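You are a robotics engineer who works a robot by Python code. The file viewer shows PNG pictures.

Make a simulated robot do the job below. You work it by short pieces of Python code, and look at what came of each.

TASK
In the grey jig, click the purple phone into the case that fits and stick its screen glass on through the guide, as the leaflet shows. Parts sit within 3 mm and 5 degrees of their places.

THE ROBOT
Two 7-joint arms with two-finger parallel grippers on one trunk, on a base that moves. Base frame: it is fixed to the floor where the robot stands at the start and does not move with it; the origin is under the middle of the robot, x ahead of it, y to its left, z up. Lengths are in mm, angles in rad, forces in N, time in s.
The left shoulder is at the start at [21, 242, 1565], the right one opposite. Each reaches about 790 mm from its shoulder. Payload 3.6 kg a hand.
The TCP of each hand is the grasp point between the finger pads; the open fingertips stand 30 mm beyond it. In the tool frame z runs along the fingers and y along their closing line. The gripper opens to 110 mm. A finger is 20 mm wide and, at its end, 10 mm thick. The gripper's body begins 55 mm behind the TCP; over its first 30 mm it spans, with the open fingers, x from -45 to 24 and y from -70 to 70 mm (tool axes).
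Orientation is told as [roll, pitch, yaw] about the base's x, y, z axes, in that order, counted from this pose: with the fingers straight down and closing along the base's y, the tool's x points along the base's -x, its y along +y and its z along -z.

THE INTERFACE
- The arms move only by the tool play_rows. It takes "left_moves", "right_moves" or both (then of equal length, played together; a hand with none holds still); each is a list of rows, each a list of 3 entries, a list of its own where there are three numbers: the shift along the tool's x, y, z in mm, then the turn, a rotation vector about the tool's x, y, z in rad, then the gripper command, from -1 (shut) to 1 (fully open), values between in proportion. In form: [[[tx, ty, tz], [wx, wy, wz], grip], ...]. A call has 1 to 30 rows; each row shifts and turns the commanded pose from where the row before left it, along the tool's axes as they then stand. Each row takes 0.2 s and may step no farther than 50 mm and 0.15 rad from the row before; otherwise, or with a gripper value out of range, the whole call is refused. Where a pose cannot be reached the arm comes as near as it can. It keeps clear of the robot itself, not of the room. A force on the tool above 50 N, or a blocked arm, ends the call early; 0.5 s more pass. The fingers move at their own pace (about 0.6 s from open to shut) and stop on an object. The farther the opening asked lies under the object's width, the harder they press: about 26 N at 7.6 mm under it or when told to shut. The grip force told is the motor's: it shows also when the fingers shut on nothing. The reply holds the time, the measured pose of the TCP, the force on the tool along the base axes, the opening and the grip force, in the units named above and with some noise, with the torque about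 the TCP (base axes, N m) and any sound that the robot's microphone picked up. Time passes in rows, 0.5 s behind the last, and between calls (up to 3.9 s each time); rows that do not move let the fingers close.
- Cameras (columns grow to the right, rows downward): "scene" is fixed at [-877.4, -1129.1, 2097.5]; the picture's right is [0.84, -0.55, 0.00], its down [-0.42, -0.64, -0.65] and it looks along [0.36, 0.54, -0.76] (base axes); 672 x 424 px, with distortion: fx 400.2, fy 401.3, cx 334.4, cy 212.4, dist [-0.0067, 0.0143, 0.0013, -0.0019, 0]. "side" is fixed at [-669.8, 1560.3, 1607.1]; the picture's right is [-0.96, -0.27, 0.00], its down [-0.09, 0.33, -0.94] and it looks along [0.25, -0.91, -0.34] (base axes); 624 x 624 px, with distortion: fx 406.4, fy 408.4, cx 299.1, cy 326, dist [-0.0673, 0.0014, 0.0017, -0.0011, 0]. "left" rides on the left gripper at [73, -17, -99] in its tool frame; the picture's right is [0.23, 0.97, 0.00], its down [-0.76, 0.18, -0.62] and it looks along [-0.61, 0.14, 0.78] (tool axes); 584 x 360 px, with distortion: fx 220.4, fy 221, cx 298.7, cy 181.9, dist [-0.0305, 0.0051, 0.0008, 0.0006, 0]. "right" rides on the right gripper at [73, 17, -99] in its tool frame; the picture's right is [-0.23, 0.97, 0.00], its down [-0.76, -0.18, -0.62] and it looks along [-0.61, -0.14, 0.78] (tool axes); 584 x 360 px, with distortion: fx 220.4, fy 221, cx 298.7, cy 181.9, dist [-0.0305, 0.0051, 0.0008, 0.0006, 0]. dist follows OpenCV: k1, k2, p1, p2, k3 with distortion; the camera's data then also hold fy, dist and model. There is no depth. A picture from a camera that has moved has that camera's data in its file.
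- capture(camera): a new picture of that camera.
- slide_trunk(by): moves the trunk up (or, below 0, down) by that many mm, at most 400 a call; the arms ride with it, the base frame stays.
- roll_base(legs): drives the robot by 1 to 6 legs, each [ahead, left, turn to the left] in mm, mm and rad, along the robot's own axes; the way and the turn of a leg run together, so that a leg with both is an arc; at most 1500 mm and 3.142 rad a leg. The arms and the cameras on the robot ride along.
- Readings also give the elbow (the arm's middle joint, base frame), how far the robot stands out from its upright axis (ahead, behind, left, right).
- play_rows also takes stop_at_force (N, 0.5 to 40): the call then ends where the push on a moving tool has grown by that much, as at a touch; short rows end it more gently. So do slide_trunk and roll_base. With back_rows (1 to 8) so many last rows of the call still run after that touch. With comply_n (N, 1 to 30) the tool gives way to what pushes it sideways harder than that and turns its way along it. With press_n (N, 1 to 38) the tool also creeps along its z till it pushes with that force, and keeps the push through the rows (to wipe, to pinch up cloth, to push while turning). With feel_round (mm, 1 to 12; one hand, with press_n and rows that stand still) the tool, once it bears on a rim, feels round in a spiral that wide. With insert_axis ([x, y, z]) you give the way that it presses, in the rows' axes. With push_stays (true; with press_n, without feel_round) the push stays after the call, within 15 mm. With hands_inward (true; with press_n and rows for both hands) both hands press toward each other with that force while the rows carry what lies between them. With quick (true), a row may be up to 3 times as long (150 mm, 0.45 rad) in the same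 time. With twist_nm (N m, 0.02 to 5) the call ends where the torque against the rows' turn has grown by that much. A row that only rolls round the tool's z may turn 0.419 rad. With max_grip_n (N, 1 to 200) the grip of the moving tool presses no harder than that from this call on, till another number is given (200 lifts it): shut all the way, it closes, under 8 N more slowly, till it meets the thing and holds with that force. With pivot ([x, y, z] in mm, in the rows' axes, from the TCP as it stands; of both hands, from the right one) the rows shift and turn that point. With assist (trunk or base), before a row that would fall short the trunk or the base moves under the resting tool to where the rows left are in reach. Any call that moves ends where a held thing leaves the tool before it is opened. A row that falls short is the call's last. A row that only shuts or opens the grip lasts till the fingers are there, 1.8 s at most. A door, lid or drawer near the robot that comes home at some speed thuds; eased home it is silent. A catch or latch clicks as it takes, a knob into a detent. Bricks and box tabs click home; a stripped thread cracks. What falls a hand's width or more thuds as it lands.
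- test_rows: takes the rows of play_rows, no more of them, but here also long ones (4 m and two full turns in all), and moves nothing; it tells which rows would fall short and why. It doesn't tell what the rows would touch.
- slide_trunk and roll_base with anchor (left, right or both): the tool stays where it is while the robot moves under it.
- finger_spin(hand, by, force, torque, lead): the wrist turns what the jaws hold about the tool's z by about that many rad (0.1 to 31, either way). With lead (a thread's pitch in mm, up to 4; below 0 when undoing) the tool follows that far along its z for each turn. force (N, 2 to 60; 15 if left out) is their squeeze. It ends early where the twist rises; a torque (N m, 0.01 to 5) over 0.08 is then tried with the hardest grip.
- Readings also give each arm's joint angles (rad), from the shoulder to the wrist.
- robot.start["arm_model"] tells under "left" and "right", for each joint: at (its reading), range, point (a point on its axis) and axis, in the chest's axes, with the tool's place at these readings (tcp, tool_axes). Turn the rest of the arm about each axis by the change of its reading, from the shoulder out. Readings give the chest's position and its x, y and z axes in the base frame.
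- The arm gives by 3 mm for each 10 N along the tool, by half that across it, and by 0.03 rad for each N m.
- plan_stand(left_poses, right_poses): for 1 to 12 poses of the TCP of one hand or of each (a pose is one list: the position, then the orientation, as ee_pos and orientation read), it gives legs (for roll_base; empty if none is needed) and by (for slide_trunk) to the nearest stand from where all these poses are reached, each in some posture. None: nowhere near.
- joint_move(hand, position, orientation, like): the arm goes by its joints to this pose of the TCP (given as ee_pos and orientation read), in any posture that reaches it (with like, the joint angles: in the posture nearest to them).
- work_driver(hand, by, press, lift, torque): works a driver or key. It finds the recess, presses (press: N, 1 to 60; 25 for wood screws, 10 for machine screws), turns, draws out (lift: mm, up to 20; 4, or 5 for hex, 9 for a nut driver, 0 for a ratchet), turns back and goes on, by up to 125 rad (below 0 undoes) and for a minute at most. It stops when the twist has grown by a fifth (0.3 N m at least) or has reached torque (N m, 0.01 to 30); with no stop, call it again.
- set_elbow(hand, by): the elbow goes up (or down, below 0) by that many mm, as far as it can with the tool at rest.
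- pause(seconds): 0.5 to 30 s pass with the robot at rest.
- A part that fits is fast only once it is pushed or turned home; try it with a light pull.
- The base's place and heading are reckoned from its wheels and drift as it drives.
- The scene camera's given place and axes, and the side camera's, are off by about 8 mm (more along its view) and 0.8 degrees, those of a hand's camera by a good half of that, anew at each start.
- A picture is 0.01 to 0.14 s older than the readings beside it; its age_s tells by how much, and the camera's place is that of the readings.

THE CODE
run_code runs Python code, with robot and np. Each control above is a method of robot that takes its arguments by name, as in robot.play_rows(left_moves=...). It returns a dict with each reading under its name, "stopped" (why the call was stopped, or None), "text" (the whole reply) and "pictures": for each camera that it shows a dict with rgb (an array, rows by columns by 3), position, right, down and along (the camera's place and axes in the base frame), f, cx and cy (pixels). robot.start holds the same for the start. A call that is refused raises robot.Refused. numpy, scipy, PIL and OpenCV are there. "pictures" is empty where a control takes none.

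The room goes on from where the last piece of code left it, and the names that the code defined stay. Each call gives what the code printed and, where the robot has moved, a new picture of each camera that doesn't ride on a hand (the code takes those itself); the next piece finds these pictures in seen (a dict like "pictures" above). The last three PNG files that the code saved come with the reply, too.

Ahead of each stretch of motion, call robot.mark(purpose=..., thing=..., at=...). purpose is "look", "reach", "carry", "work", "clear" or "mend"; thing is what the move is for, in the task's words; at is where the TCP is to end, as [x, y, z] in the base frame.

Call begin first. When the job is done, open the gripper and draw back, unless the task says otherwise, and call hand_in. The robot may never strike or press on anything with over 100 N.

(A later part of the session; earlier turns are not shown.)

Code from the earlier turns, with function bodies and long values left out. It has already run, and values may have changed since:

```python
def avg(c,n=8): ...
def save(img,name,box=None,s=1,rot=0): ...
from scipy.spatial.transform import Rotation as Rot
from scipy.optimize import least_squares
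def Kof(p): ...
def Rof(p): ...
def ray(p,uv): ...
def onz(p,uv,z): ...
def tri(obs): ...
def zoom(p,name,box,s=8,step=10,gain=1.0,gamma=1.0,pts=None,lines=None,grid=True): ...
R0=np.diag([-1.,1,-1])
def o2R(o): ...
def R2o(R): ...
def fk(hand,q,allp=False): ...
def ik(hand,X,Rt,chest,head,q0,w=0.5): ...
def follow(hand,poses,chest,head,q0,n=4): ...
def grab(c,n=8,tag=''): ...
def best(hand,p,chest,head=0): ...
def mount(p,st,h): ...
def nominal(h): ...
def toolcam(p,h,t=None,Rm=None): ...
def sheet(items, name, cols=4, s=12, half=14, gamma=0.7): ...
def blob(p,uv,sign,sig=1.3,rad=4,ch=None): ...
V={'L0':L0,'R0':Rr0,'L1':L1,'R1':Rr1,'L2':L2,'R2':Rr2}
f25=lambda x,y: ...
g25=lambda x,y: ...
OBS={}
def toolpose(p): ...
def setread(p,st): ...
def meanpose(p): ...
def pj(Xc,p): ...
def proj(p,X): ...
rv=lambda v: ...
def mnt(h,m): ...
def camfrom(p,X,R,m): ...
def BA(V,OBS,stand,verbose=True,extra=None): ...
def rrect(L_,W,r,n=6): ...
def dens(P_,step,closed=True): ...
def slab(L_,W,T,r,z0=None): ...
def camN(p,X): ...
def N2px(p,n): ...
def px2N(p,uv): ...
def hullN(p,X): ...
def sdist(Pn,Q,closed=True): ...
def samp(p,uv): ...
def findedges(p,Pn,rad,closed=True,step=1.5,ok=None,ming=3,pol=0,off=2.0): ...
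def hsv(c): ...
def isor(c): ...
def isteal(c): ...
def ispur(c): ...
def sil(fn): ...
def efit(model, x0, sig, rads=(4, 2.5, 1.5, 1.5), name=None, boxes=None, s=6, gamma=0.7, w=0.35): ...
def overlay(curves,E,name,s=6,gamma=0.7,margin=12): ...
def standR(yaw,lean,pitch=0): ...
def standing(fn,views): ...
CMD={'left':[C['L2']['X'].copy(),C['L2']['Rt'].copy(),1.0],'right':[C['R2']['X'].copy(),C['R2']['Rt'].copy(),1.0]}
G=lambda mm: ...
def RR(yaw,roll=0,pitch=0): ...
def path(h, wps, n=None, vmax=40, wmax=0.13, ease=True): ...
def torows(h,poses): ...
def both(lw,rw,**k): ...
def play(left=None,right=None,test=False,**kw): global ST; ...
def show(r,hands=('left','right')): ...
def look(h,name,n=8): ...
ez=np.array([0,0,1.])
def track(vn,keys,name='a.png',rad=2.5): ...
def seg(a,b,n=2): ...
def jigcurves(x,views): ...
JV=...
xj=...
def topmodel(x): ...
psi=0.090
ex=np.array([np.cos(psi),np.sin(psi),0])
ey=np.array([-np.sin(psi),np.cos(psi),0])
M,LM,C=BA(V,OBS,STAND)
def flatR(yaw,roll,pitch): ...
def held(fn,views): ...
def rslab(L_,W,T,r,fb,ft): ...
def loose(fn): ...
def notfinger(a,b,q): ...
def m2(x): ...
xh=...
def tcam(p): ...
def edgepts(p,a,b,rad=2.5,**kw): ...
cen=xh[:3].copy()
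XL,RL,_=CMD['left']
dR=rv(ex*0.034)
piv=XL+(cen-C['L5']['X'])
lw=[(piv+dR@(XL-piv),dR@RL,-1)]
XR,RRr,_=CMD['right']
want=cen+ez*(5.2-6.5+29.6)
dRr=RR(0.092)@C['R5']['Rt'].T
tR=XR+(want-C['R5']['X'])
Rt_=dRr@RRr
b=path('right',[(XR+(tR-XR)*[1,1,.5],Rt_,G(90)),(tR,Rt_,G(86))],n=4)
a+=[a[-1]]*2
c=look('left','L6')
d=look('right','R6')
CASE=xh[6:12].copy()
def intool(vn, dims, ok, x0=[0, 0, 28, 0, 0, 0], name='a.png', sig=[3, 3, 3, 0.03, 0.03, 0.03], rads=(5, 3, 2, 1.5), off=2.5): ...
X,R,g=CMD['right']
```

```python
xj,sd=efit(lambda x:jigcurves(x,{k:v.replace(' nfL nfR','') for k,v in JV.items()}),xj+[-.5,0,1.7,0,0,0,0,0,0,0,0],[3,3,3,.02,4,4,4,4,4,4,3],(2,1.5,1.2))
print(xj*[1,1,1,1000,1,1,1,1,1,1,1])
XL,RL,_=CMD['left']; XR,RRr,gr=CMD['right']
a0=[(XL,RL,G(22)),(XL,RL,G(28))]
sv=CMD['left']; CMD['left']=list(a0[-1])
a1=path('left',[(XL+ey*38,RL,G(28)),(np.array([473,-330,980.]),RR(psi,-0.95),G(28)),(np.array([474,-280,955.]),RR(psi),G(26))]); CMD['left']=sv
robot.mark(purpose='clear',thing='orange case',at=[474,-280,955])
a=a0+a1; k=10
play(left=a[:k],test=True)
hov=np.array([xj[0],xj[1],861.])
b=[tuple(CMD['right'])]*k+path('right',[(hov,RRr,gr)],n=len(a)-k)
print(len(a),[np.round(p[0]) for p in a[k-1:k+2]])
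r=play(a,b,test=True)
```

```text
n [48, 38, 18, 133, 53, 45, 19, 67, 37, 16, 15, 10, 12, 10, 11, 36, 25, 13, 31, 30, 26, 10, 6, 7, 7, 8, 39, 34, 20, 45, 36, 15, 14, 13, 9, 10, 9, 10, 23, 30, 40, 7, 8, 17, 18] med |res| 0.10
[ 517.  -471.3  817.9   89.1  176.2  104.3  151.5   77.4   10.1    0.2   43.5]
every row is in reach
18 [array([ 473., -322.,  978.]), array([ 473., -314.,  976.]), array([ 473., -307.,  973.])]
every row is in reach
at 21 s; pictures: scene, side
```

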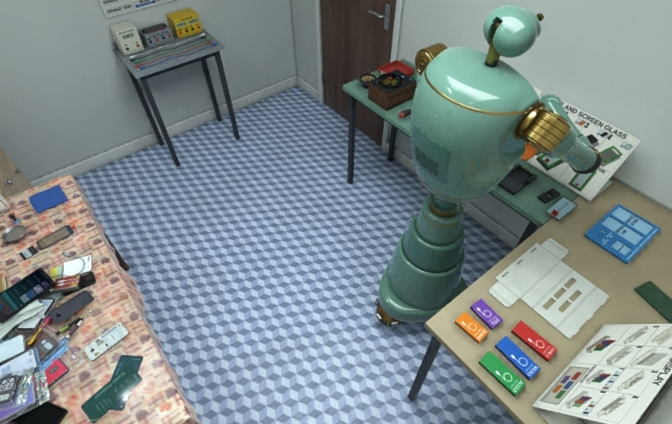

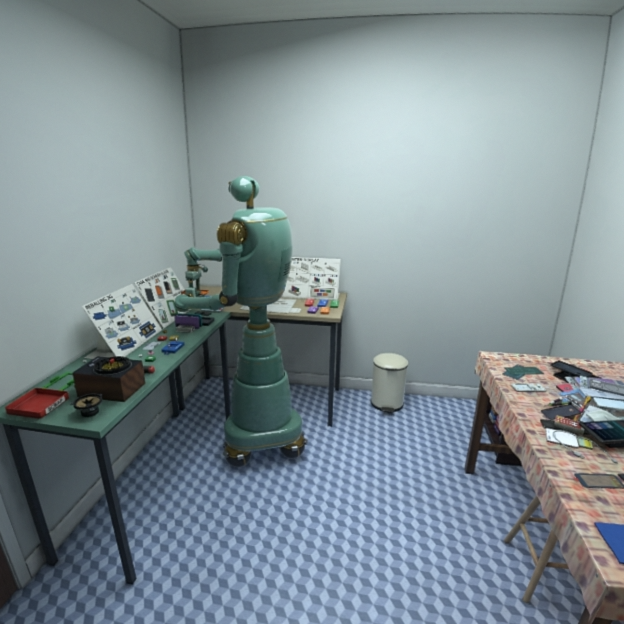

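```python
play(left=a)
robot.mark(purpose='carry',thing='orange case',at=[517,-471.3,841])
play(right=path('right',[(hov,RR(0.087),gr)]))
c=look('left','L7'); d=look('right','R7')
save(c,'a.png',None,2.5,180); save(d,'b.png',None,2.5,180)
```

```text
t 26.0 stopped: None
  left [ 472.7 -280.3  953.8] d [-1.3 -0.3 -1.2] drot [-1.4  3.9  3. ] F [-0.3, 0.1, 0.1] T [0.0, -0.01, 0.02] open 26.5 0.0 q [0.35, 0.33, -0.65, 1.84, 1.37, -2.39, 1.73]
  right [ 515.4 -467.2 1012.8] d [-0.7  1.  -0. ] drot [ 0.6 -1.7  3. ] F [0.2, 0.3, -0.5] T [0.01, 0.0, -0.01] open 75.3 25.3 q [0.91, 0.28, -1.21, 1.64, 1.65, -2.14, 1.84]
  >> left joints allow a turn about the tool's z of: [4.712, -1.571]
t 27.5 stopped: None
  left [ 472.8 -280.2  953.9] d [-1.2 -0.2 -1.1] drot [-1.2  1.9  3. ] F [0.3, 0.5, 0.0] T [-0.01, -0.01, -0.04] open 26.5 0.1 q [0.35, 0.33, -0.65, 1.84, 1.37, -2.39, 1.73]
  right [ 514.9 -470.7  859.1] d [-2.1  0.6 -1.9] drot [ 2.4 -3.8  6. ] F [-0.2, -0.1, -0.1] T [-0.02, 0.04, 0.01] open 75.4 24.9 q [0.7, 0.17, -1.22, 1.23, 1.18, -1.66, 1.39]
  >> right joints allow a turn about the tool's z of: [1.92, -4.363]
at 27 s; pictures: scene, side, a.png, b.png
```

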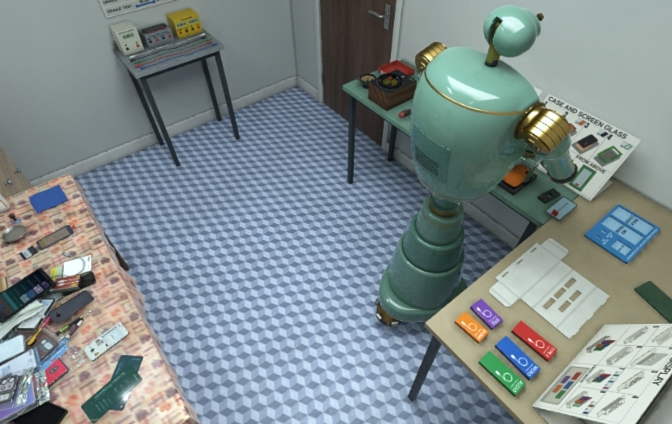

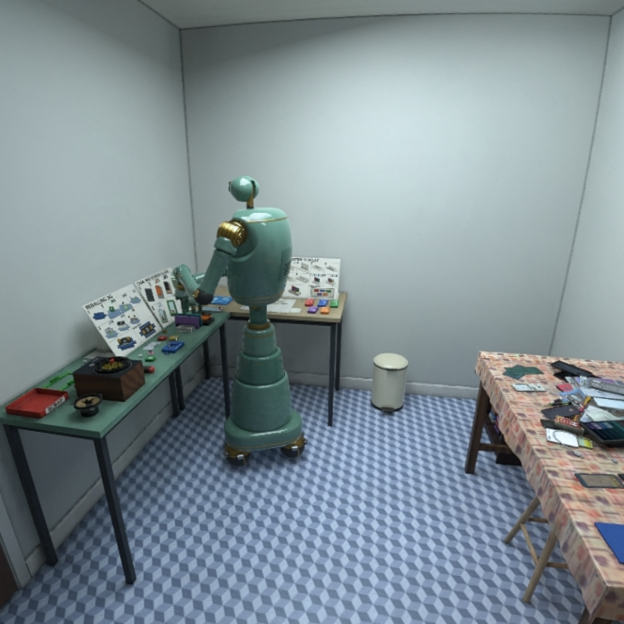

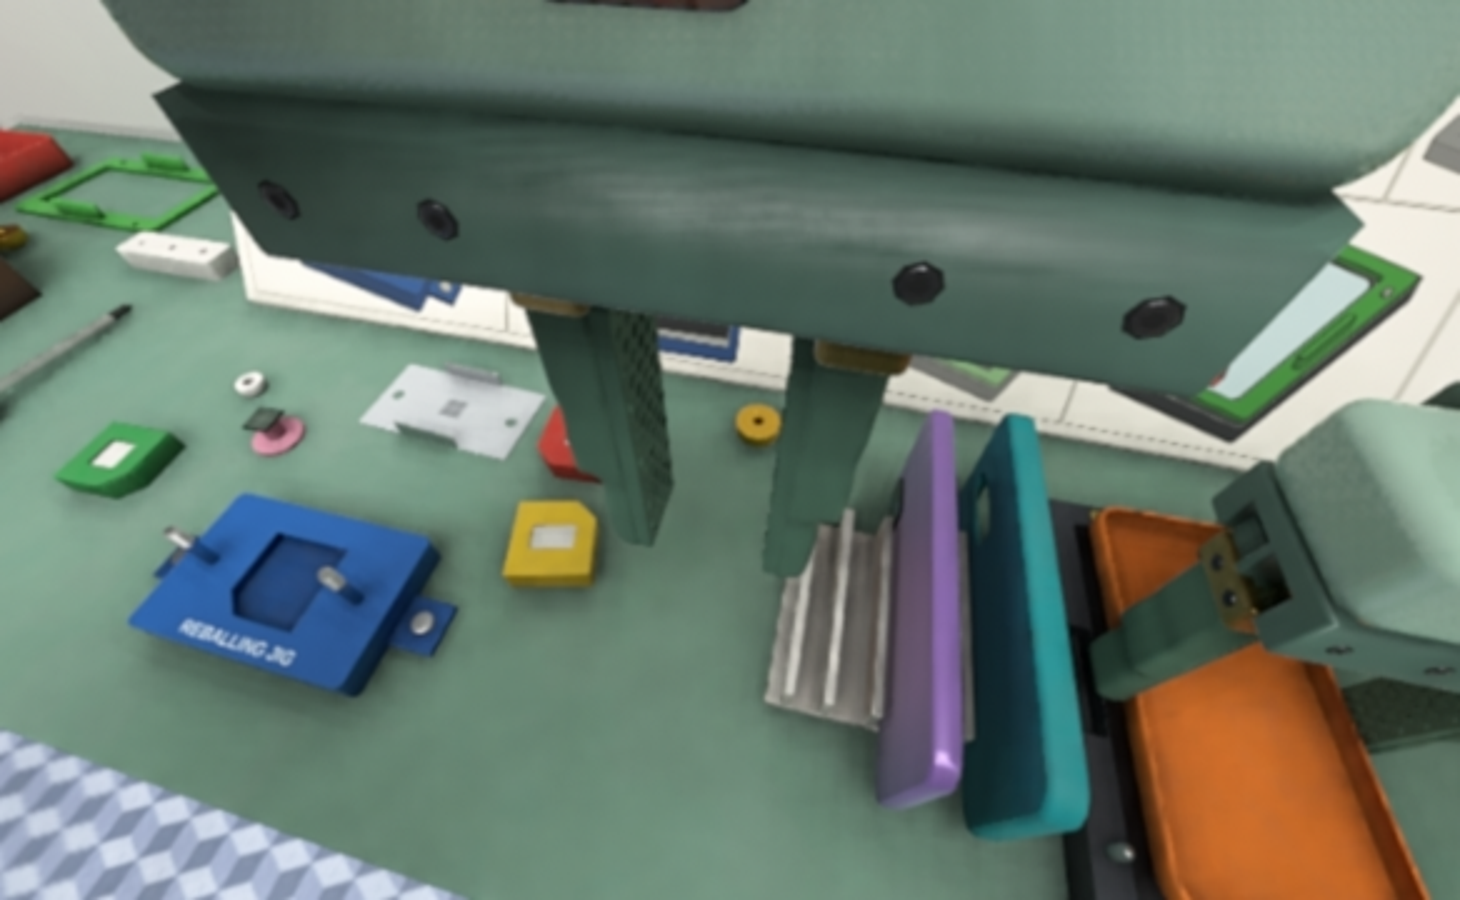

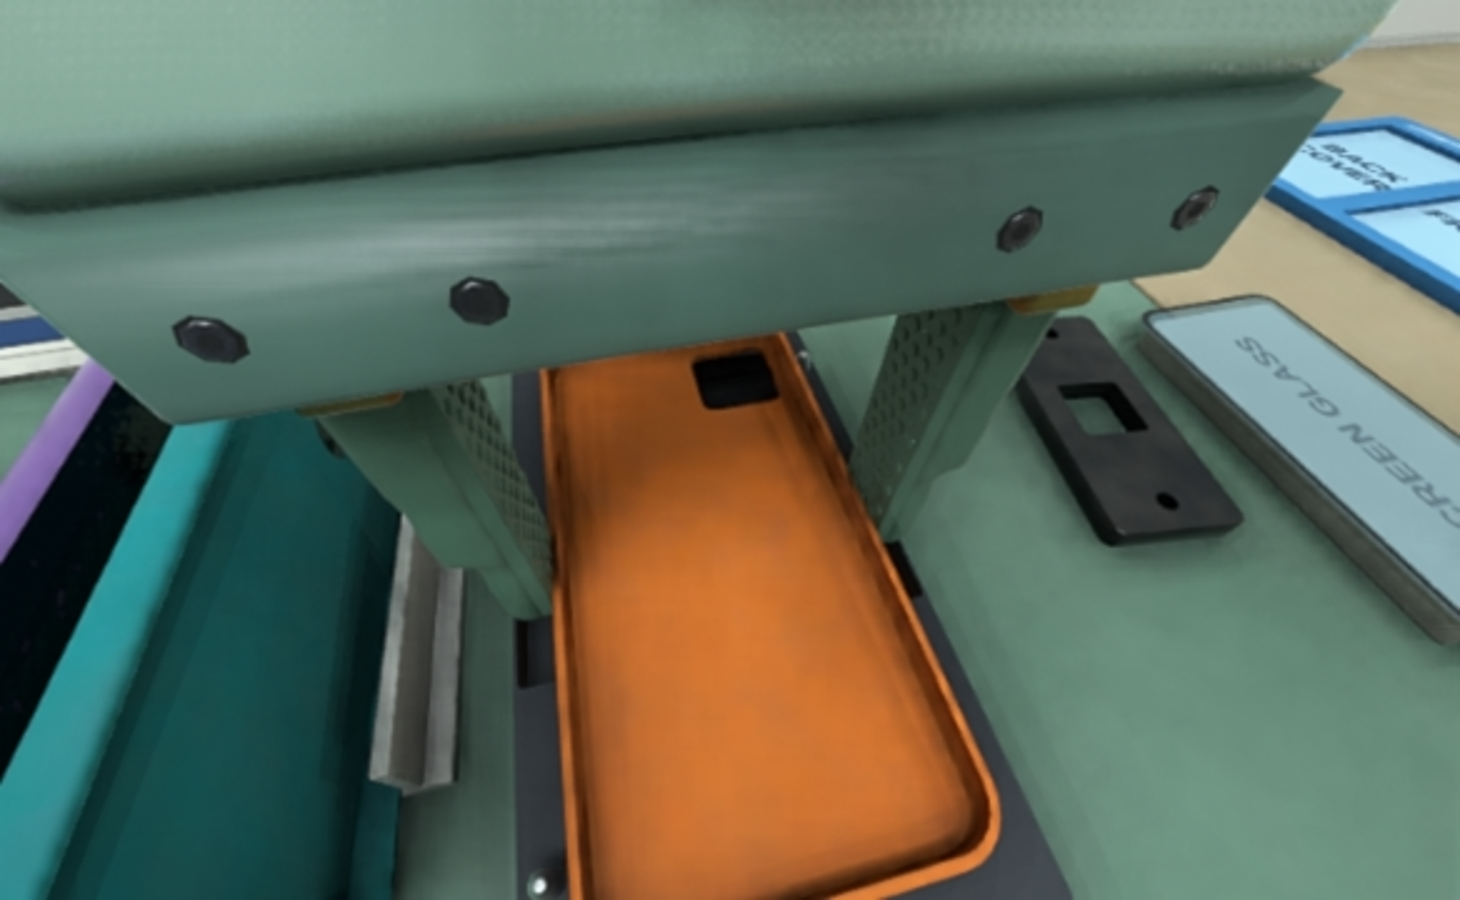

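```python
def jigE():
    cx,cy,zt,yaw,Lo,Wo,Lp,Wp,dp,dn,Ln=xj
    T=lambda a,b:seg(a,b)@rv([0,0,yaw]).T+[cx,cy,zt]
    return T,(Lo,Wo,Lp,Wp,dp,Ln)
def localize(vn,segs,pts,name='a.png',s=3,rads=(4,2.5,1.5,1.5),sigp=0.9,sigr=0.0012):
    p=V[vn]; X0,R0_=meanpose(p); x=np.zeros(6); sig=np.array([sigp]*3+[sigr]*3)
    cam=lambda x:camfrom(p,X0+x[:3],rv(x[3:])@R0_,M[p['cam']])
    for rad in rads:
        c=cam(x); E=[findedges(c,camN(c,sg_),rad,False,ming=2,step=1.2) for sg_ in segs]; EN=[px2N(c,e) if len(e) else e for e in E]
        def f(y):
            c=cam(y*sig); r=[sdist(camN(c,sg_),e,False)*c['f']/(0.25*np.sqrt(max(1,len(e)/4))) for sg_,e in zip(segs,EN) if len(e)]
            r+=[(proj(c,LM[k] if isinstance(k,str) else k)[0]-uv)/0.5 for k,uv in pts]
            return np.concatenate(r+[y])
        so=least_squares(f,x/sig,loss='soft_l1',f_scale=1.5); x=so.x*sig
    c=cam(x); C[vn]=c
    print(vn,'corr',x*[1,1,1,1000,1000,1000],'n',[len(e) for e in E],'edge res',[round(float(np.median(sdist(camN(c,sg_),e,False))*c['f']),2) for sg_,e in zip(segs,EN) if len(e)],'pt res',[proj(c,LM[k] if isinstance(k,str) else k)[0]-uv for k,uv in pts])
    print('  tool',c['X'],R2o(c['Rt'])*1000)
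    if name and segs: overlay([(c,camN(c,sg_),False,{}) for sg_ in segs],E,name,s,0.55)
    return c
T,(Lo,Wo,Lp,Wp,dp,Ln)=jigE()
t8=track('R7',['hole1','hole2','pin1','pin2'],'c.png',rad=4)
segs=[T([-62,-Wo/2,0],[-25,-Wo/2,0]),T([-62,Wo/2,0],[-25,Wo/2,0]),T([-Ln/2,Wo/2-1.5,0],[-Ln/2,Wp/2+3,0]),T([-Ln/2,-Wo/2+1,0],[-Ln/2,-Wo/2+5,0])]
c=localize('R7',segs,[(k,t8[k]) for k in ['hole1','pin1']])
xc=intool('R7',CASE,notfinger,[0,0,-27.5,0,0,0],'b.png',sig=[3,3,3,.03,.01,.03])
Rw=c['Rt']@R0.T; cw=c['X']+Rw@xc[:3]; print('case',cw,Rot.from_matrix(Rw@flatR(*xc[3:6])).as_euler('xyz')*1000,'jig',xj[:3],xj[3]*1000)
```

```text
R7 corr [ 0.8  0.3  0.9  0.3  0.  -1.2] n [63, 65, 15, 6] edge res [0.0, 0.0, -0.1, -0.05] pt res [array([-0. ,  0.2]), array([-0.5,  0. ])]
  tool [ 515.9 -471.3  860.3] [ 2.1 -4.2 91.2]
n [309] med |res| 0.11
xyz yaw roll pitch [  0.2  -0.  -26.4  -1.4   1.7  -0.1] sd [ 0.   0.1  0.2  0.8 10.7  2.3]
case [ 516.3 -471.3  833.9] [ 3.8 -4.3 89.8] jig [ 517.  -471.3  817.9] 89.10823119167306
at 27 s; pictures: c.png, a.png, b.png
```

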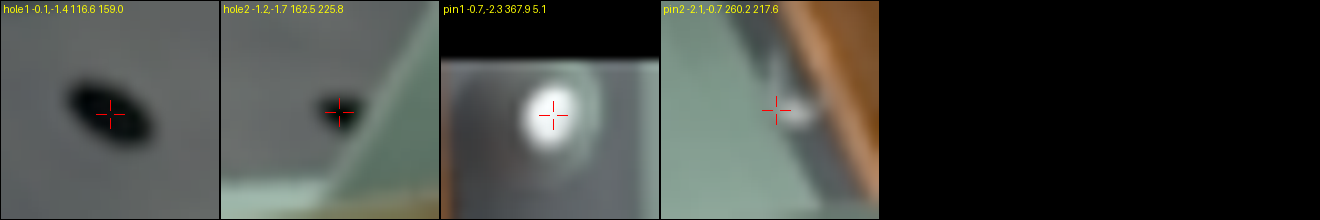

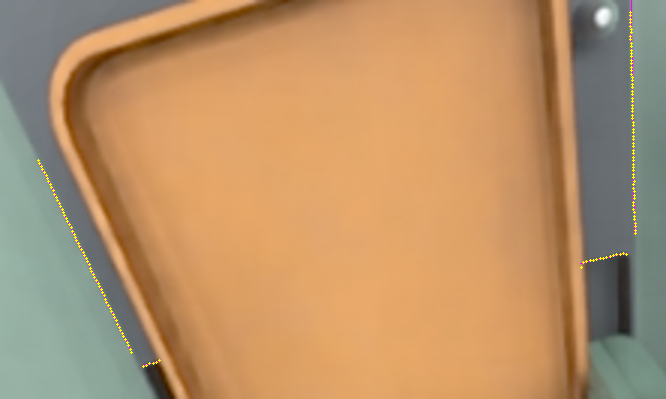

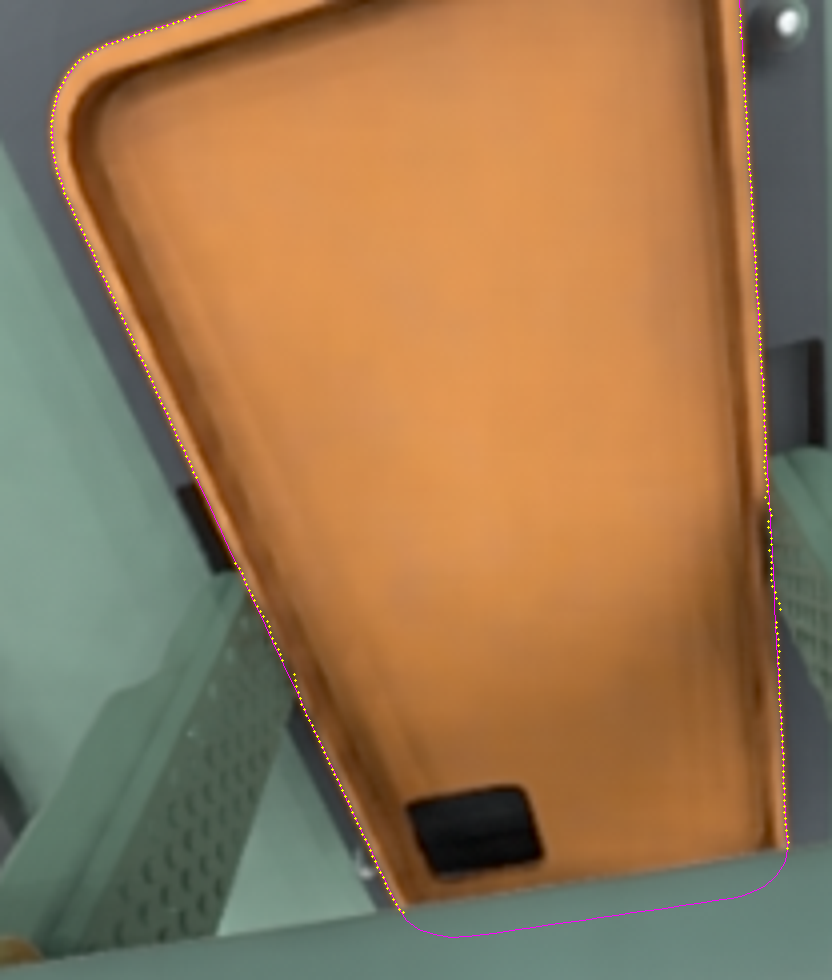

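```python
X,R,g=CMD['right']; R2_=rv([-0.002,0.003,-0.0005])@R
X1=X+[0.7,0,-7]
b=[(X1,R2_,g)]+[(X1+ez*-dz,R2_,g) for dz in (4,8,11,13,14.5,16,17)]
r=play(right=b,stop_at_force=4); print(r['text'])
d=look('right','R8'); save(d,'b.png',None,2.5,180)
```

```text
t 28.8 stopped: stopped in row 4 (right hand): the force on the tool changed by as much as was asked; the commanded pose now lies on the row's line, as far along as the tool got
  left [ 472.5 -280.2  953.9] d [-1.5 -0.2 -1.1] drot [-1.2  1.9  3. ] F [0.4, 0.5, 0.2] T [-0.02, -0.01, -0.01] open 26.5 0.1 q [0.35, 0.33, -0.65, 1.84, 1.37, -2.39, 1.73]
  right [ 516.2 -471.9  849.5] d [-1.5 -0.6 12.5] drot [-2.2 -0.4  0.5] F [-0.2, -1.0, -0.3] T [-0.02, 0.06, 0.01] open 75.4 25.1 q [0.7, 0.15, -1.22, 1.17, 1.17, -1.63, 1.36]
  >> right joints allow a turn about the tool's z of: [1.92, -4.363]
  >> stopped in row 4 (right hand): the force on the tool changed by as much as was asked; the commanded pose now lies on the row's line, as far along as the tool got
time: 28.8
left_ee_pos: [472.5, -280.2, 953.9]
left_orientation: [-0.001, 0.002, 0.093]
left_contact_force: [0.4, 0.5, 0.2]
left_wrist_torque: [-0.02, -0.01, -0.01]
left_opening: 26.5
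left_finger_force: 0.1
left_joint angles: [0.346, 0.328, -0.654, 1.845, 1.372, -2.389, 1.728]
left_elbow: [253.5, -99.7, 1083.4]
right_ee_pos: [516.2, -471.9, 849.5]
right_orientation: [-0.004, 0.003, 0.087]
right_contact_force: [-0.2, -1.0, -0.3]
right_wrist_torque: [-0.02, 0.06, 0.01]
right_opening: 75.4
right_finger_force: 25.1
right_joint angles: [0.695, 0.147, -1.22, 1.168, 1.168, -1.627, 1.358]
right_elbow: [342.3, -685.5, 1123.7]
right joints allow a turn about the tool's z of: [1.92, -4.363]
trunk travel left (down, up): [-478.0, 286.0]
robot x, y, heading: [109.4, -425.1, 0.007]
stands out: [462.0, 288.0, 396.0, 336.0]
chest position: [122.2, -427.1, 1364.6]
chest axes: [[0.9994, 0.0047, -0.0356], [-0.0047, 1.0, 0.0], [0.0356, 0.0002, 0.9994]]
stopped in row 4 (right hand): the force on the tool changed by as much as was asked; the commanded pose now lies on the row's line, as far along as the tool got
at 29 s; pictures: scene, side, b.png
```

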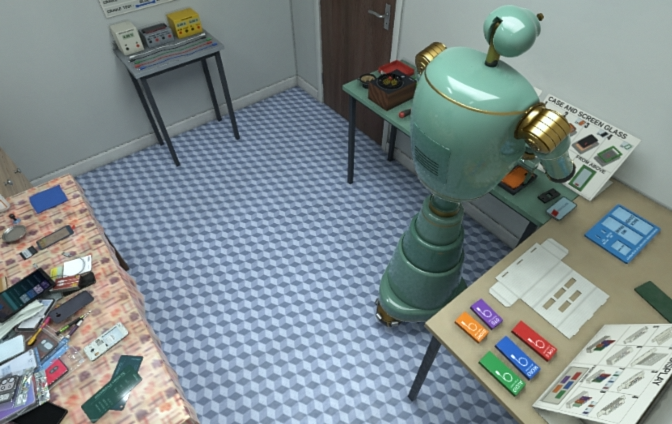

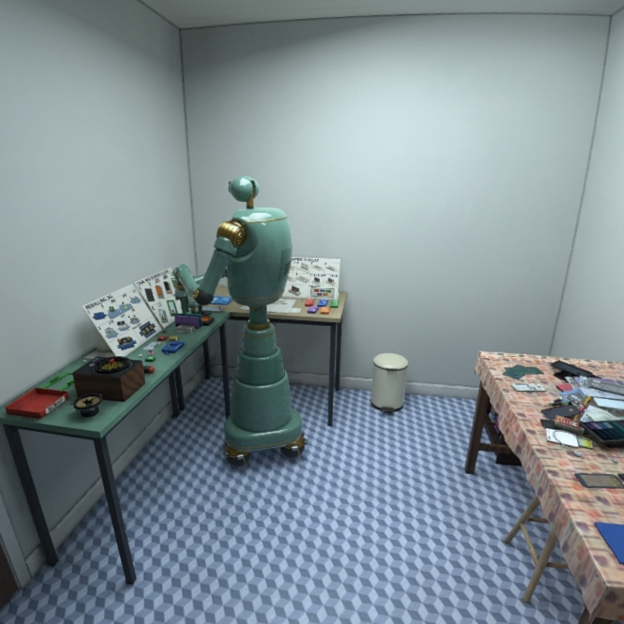

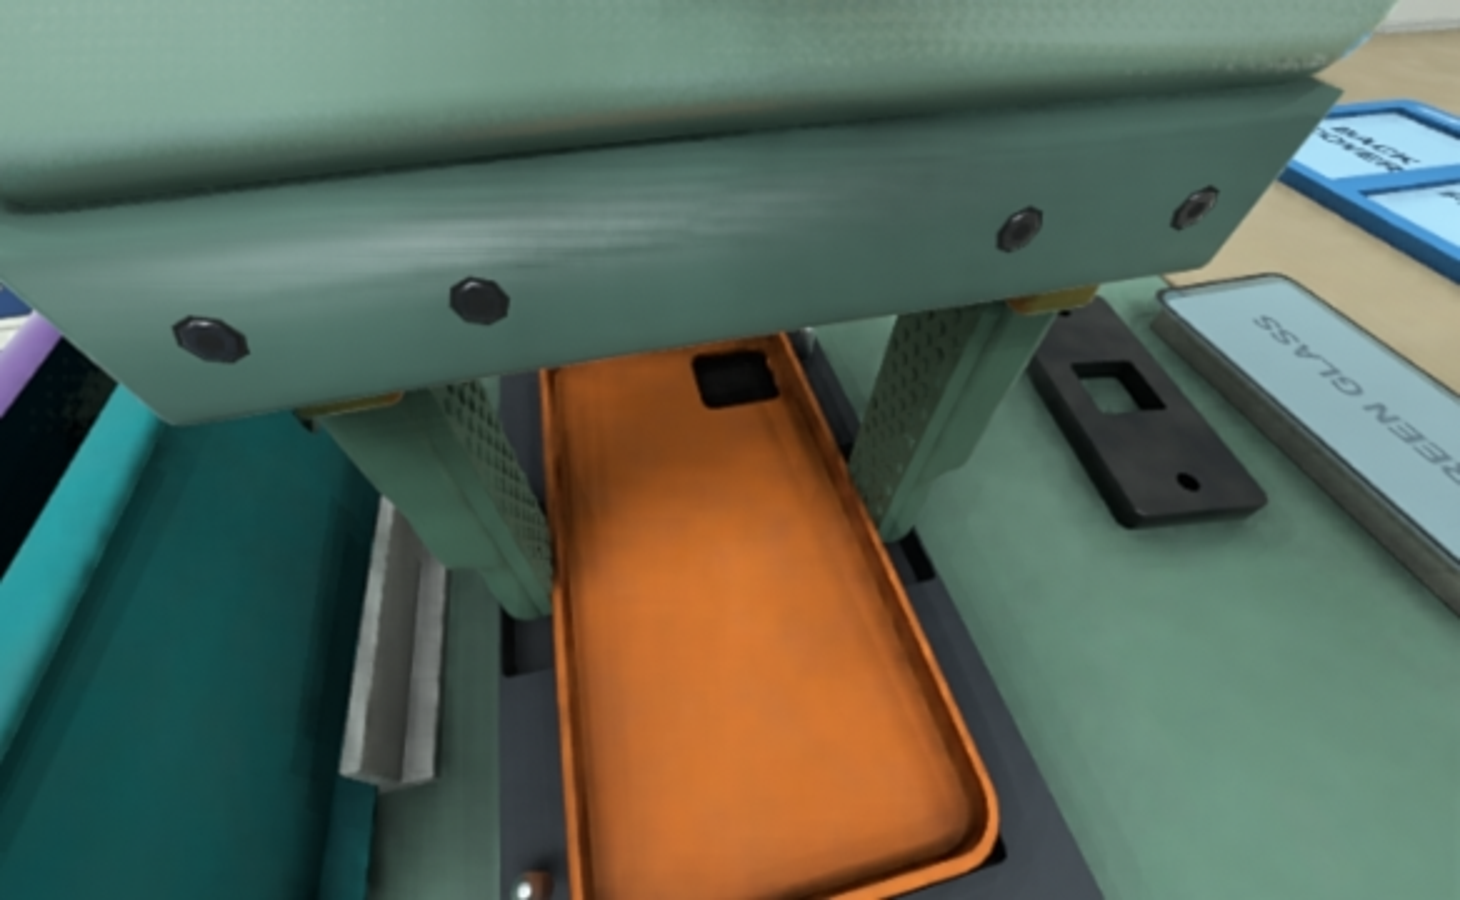

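```python
t8=track('R8',['hole1','pin1'],'c.png',rad=4)
segs=[T([-60,-Wo/2,0],[-25,-Wo/2,0]),T([-60,Wo/2,0],[-25,Wo/2,0]),T([-Ln/2,Wo/2-1.5,0],[-Ln/2,Wp/2+2,0]),T([-Ln/2,-Wo/2+1,0],[-Ln/2,-Wo/2+7,0])]
c=localize('R8',segs,[(k,t8[k]) for k in ['hole1']])
xc=intool('R8',CASE,notfinger,[0,0,-26.5,0,0,0],None,sig=[3,3,3,.03,.01,.03])
Rw=c['Rt']@R0.T; cw=c['X']+Rw@xc[:3]; print('case',cw,Rot.from_matrix(Rw@flatR(*xc[3:6])).as_euler('xyz')*1000,'jig',xj[:3],xj[3]*1000)
pk=np.array([[-Lp/2,-Wp/2,0],[Lp/2,-Wp/2,0],[Lp/2,Wp/2,0],[-Lp/2,Wp/2,0],[-Lp/2,-Wp/2,0]])@rv([0,0,xj[3]]).T+xj[:3]
zoom(c,'b.png',(140,0,400,240),5,gamma=0.55,lines=[proj(c,dens(pk,5,False))],grid=False)
l8=look('left','L8'); zoom(l8,'c.png',(0,0,180,180),6,gamma=0.5)
```

```text
R8 corr [ 0.5  0.7 -0.5  0.3  0.  -0.9] n [63, 69, 18, 9] edge res [-0.0, -0.1, -0.1, 0.0] pt res [array([0.1, 0.3])]
  tool [ 516.6 -471.2  849.3] [-3.3  3.2 86.2]
n [317] med |res| 0.10
xyz yaw roll pitch [  0.2   0.  -26.5  -1.6   0.5 -12.7] sd [ 0.1  0.1  0.2  0.8 10.   2.3]
case [ 516.7 -471.3  822.8] [-2.8 -9.5 84.7] jig [ 517.  -471.3  817.9] 89.10823119167306
at 29 s; pictures: a.png, b.png, c.png
```

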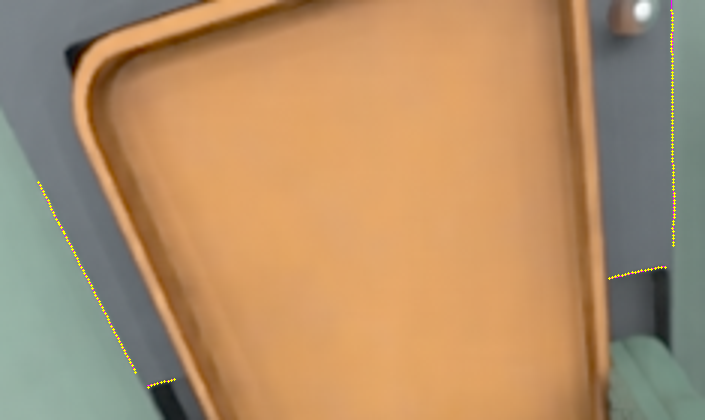

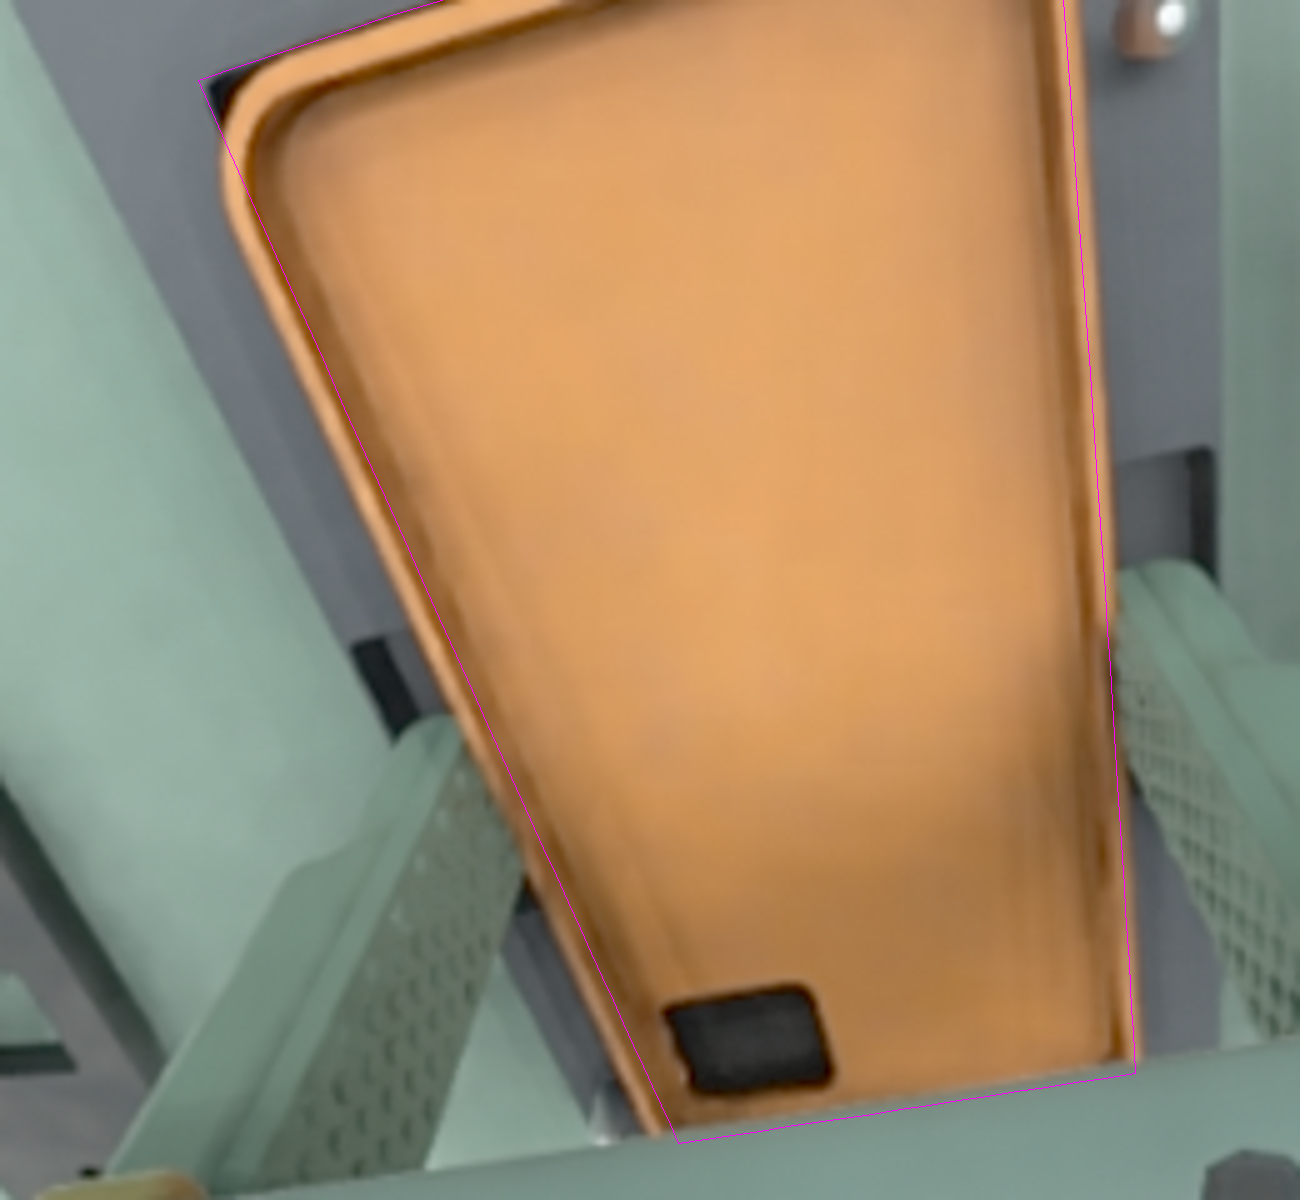

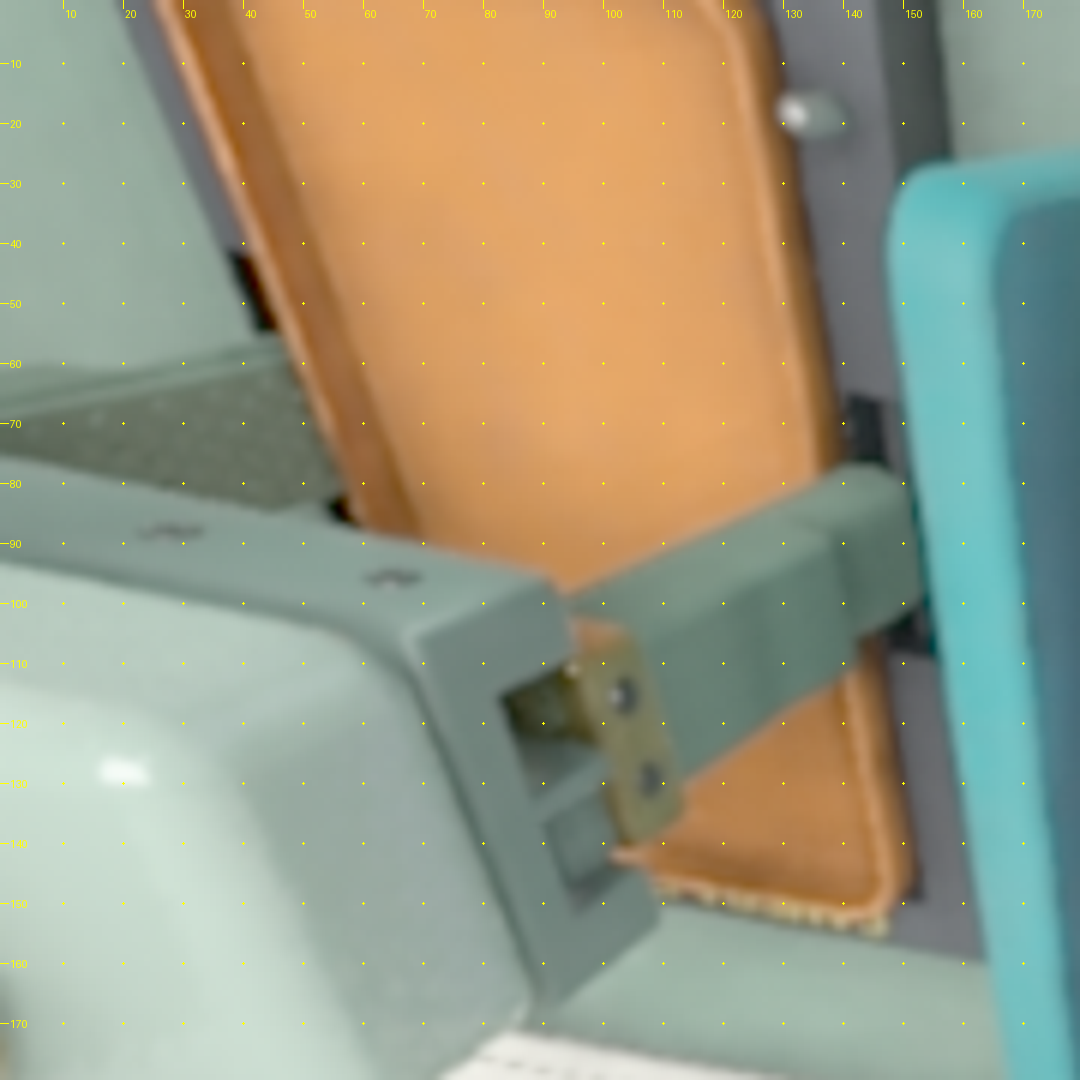

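```python
t9=track('L8',['ynut','gchip','sth1','sth2','stc','wnut','wb1','wb2','pin1'],'c.png')
for k in t9: OBS[k]['L8']=t9[k]
cl=localize('L8',[T([-70,Wo/2,0],[-55,Wo/2,0]),T([-60,-Wo/2,0],[-25,-Wo/2,0]),T([Lo/2,15,0],[Lo/2,Wo/2-8,0]),T([-Ln/2,Wo/2-3,0],[-Ln/2,Wp/2+2,0])],list(t9.items()),'b.png')
def okc(a,b,q):
    h,s,v=hsv(a); return (h>8)&(h<40)&(s>0.35)&(hsv(b)[0]>40)
def m3(x):
    X=rslab(*x[6:12])@flatR(*x[3:6]).T+x[:3]
    return [(C[v],hullN(C[v],X),True,dict(ok=okc,off=2.0)) for v in ['R8','L8']]
x3,sd=efit(m3,np.r_[516.7,-471.3,822.8,0.085,-0.003,-0.01,CASE],[3,3,3,.03,.02,.03,3,.3,.3,1,.5,.2],(3,2,1.5),'a.png',s=4)
print(x3*[1,1,1,1000,1000,1000,1,1,1,1,1,1],sd*[1,1,1,1000,1000,1000,1,1,1,1,1,1])
```

```text
L8 corr [ 0.9 -0.2  0.1 -0.7 -0.1 -0.5] n [20, 33, 21, 10] edge res [0.01, 0.01, 0.0, -0.05] pt res [array([-0.1, -0.1]), array([-0.3,  0.1]), array([ 0.4, -0. ]), array([ 0.2, -0.1]), array([-0. ,  0.1]), array([-0.,  0.]), array([ 0. , -0.1]), array([-0.2,  0.2]), array([-0.3,  0.2])]
  tool [ 473.2 -280.6  954.3] [-1.9  1.4 91.7]
n [217, 122] med |res| 0.10
[ 518.1 -471.1  821.8   85.8  -18.1   -5.9  152.7   76.    10.5   12.4    1.7    0.6] [ 0.5  0.1  0.9  1.  22.3  2.9  1.6  0.4  0.6  1.3  2.7  0.2]
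at 29 s; pictures: c.png, b.png, a.png
```

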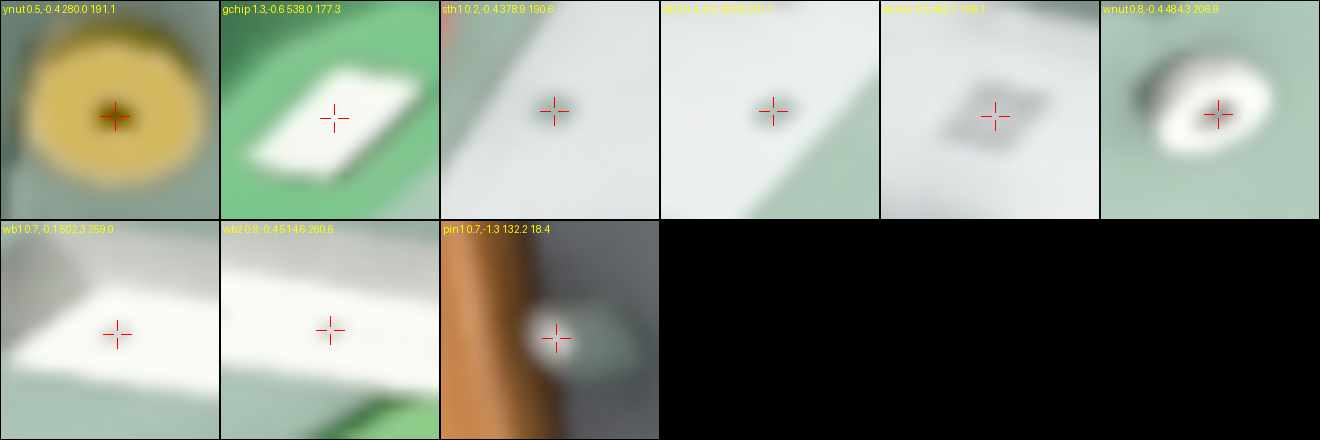

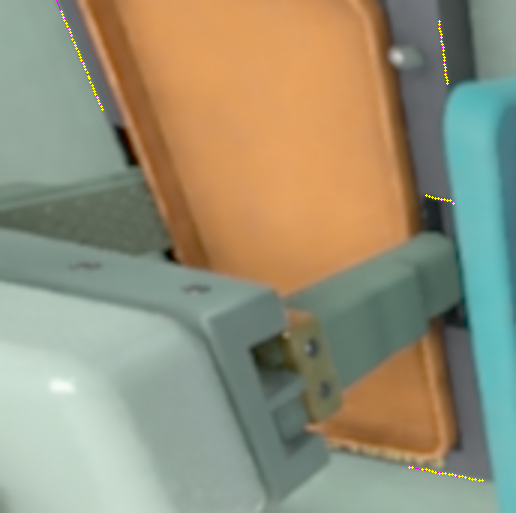

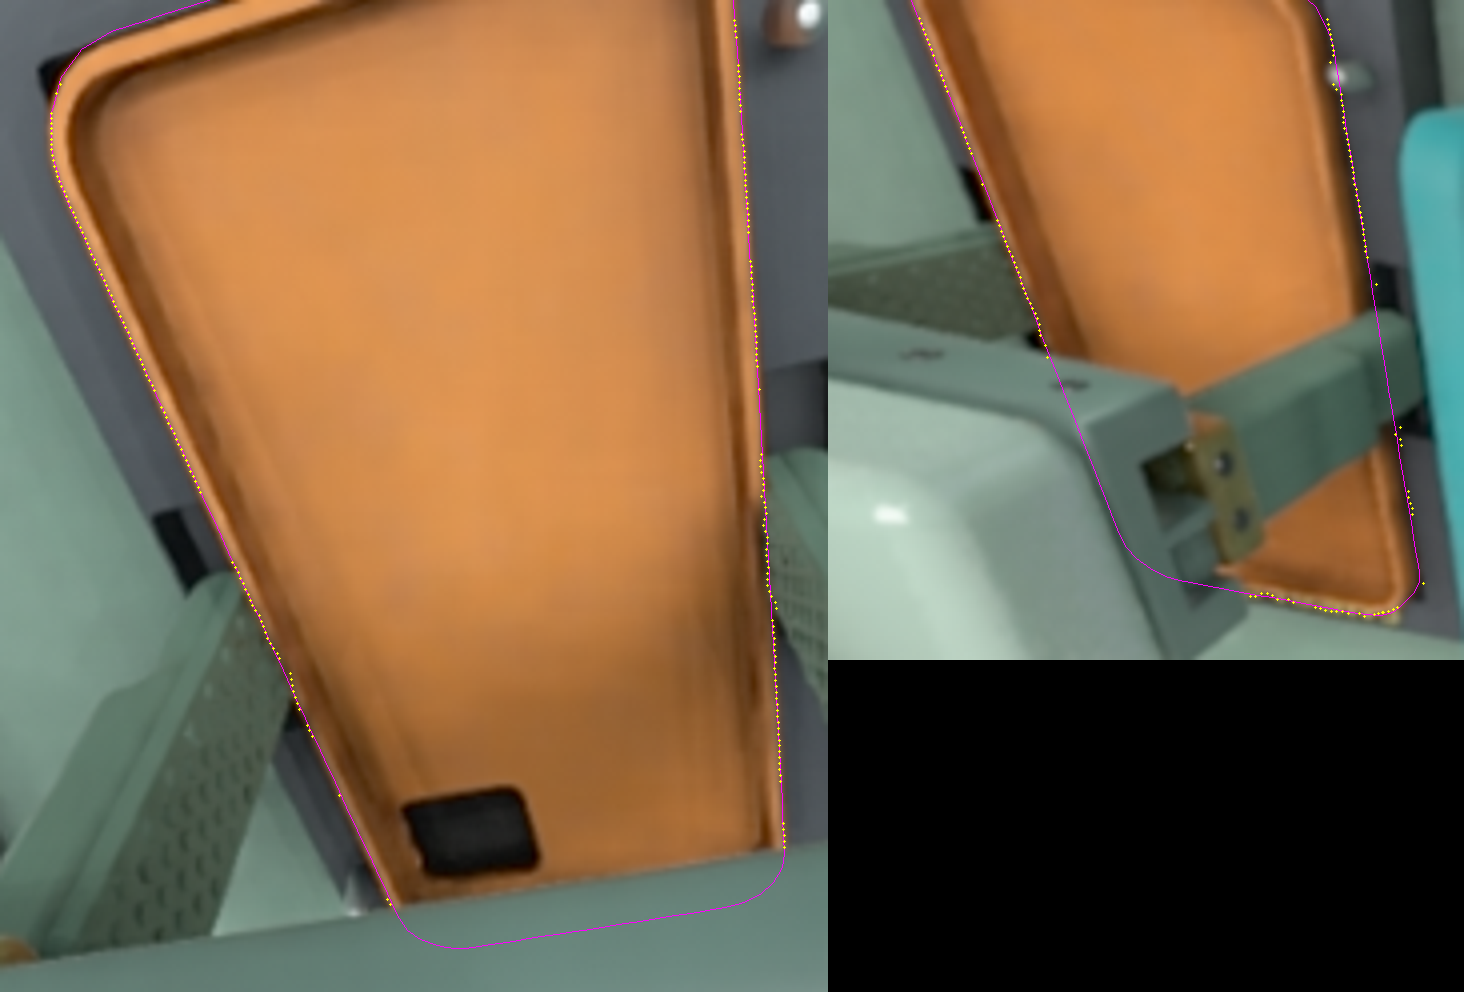

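```python
X=np.array([517.7,-471.3,850.0]); R=R2_; g=CMD['right'][2]; CMD['right']=[X,R,g]
R3_=rv([0.001,0.003,0.003])@R
X1=X-0.9*ex+ez*0.3
b=[(X1,R3_,g)]+[(X1+ez*-dz,R3_,g) for dz in (1.5,3.5,5.5,7.5,9.5,11,12.5)]
r=play(right=b,stop_at_force=4)
d=look('right','R9'); save(d,'b.png',None,2.5,180)
```

```text
t 30.1 stopped: stopped in row 4 (right hand): the force on the tool changed by as much as was asked; the commanded pose now lies on the row's line, as far along as the tool got
  left [ 472.5 -280.1  953.9] d [-1.5 -0.1 -1.1] drot [-1.2  1.9  3. ] F [0.7, -0.7, 0.1] T [0.04, 0.0, 0.0] open 26.5 0.0 q [0.35, 0.33, -0.65, 1.84, 1.37, -2.39, 1.73]
  right [ 516.7 -471.8  848.3] d [-0.1 -0.4 10.5] drot [-2.8 -8.3 -0.5] F [-1.7, -0.3, 0.8] T [0.03, -0.05, 0.07] open 75.4 25.4 q [0.69, 0.15, -1.22, 1.17, 1.16, -1.62, 1.35]
  >> right joints allow a turn about the tool's z of: [1.92, -4.363]
  >> stopped in row 4 (right hand): the force on the tool changed by as much as was asked; the commanded pose now lies on the row's line, as far along as the tool got
at 30 s; pictures: scene, side, b.png
```

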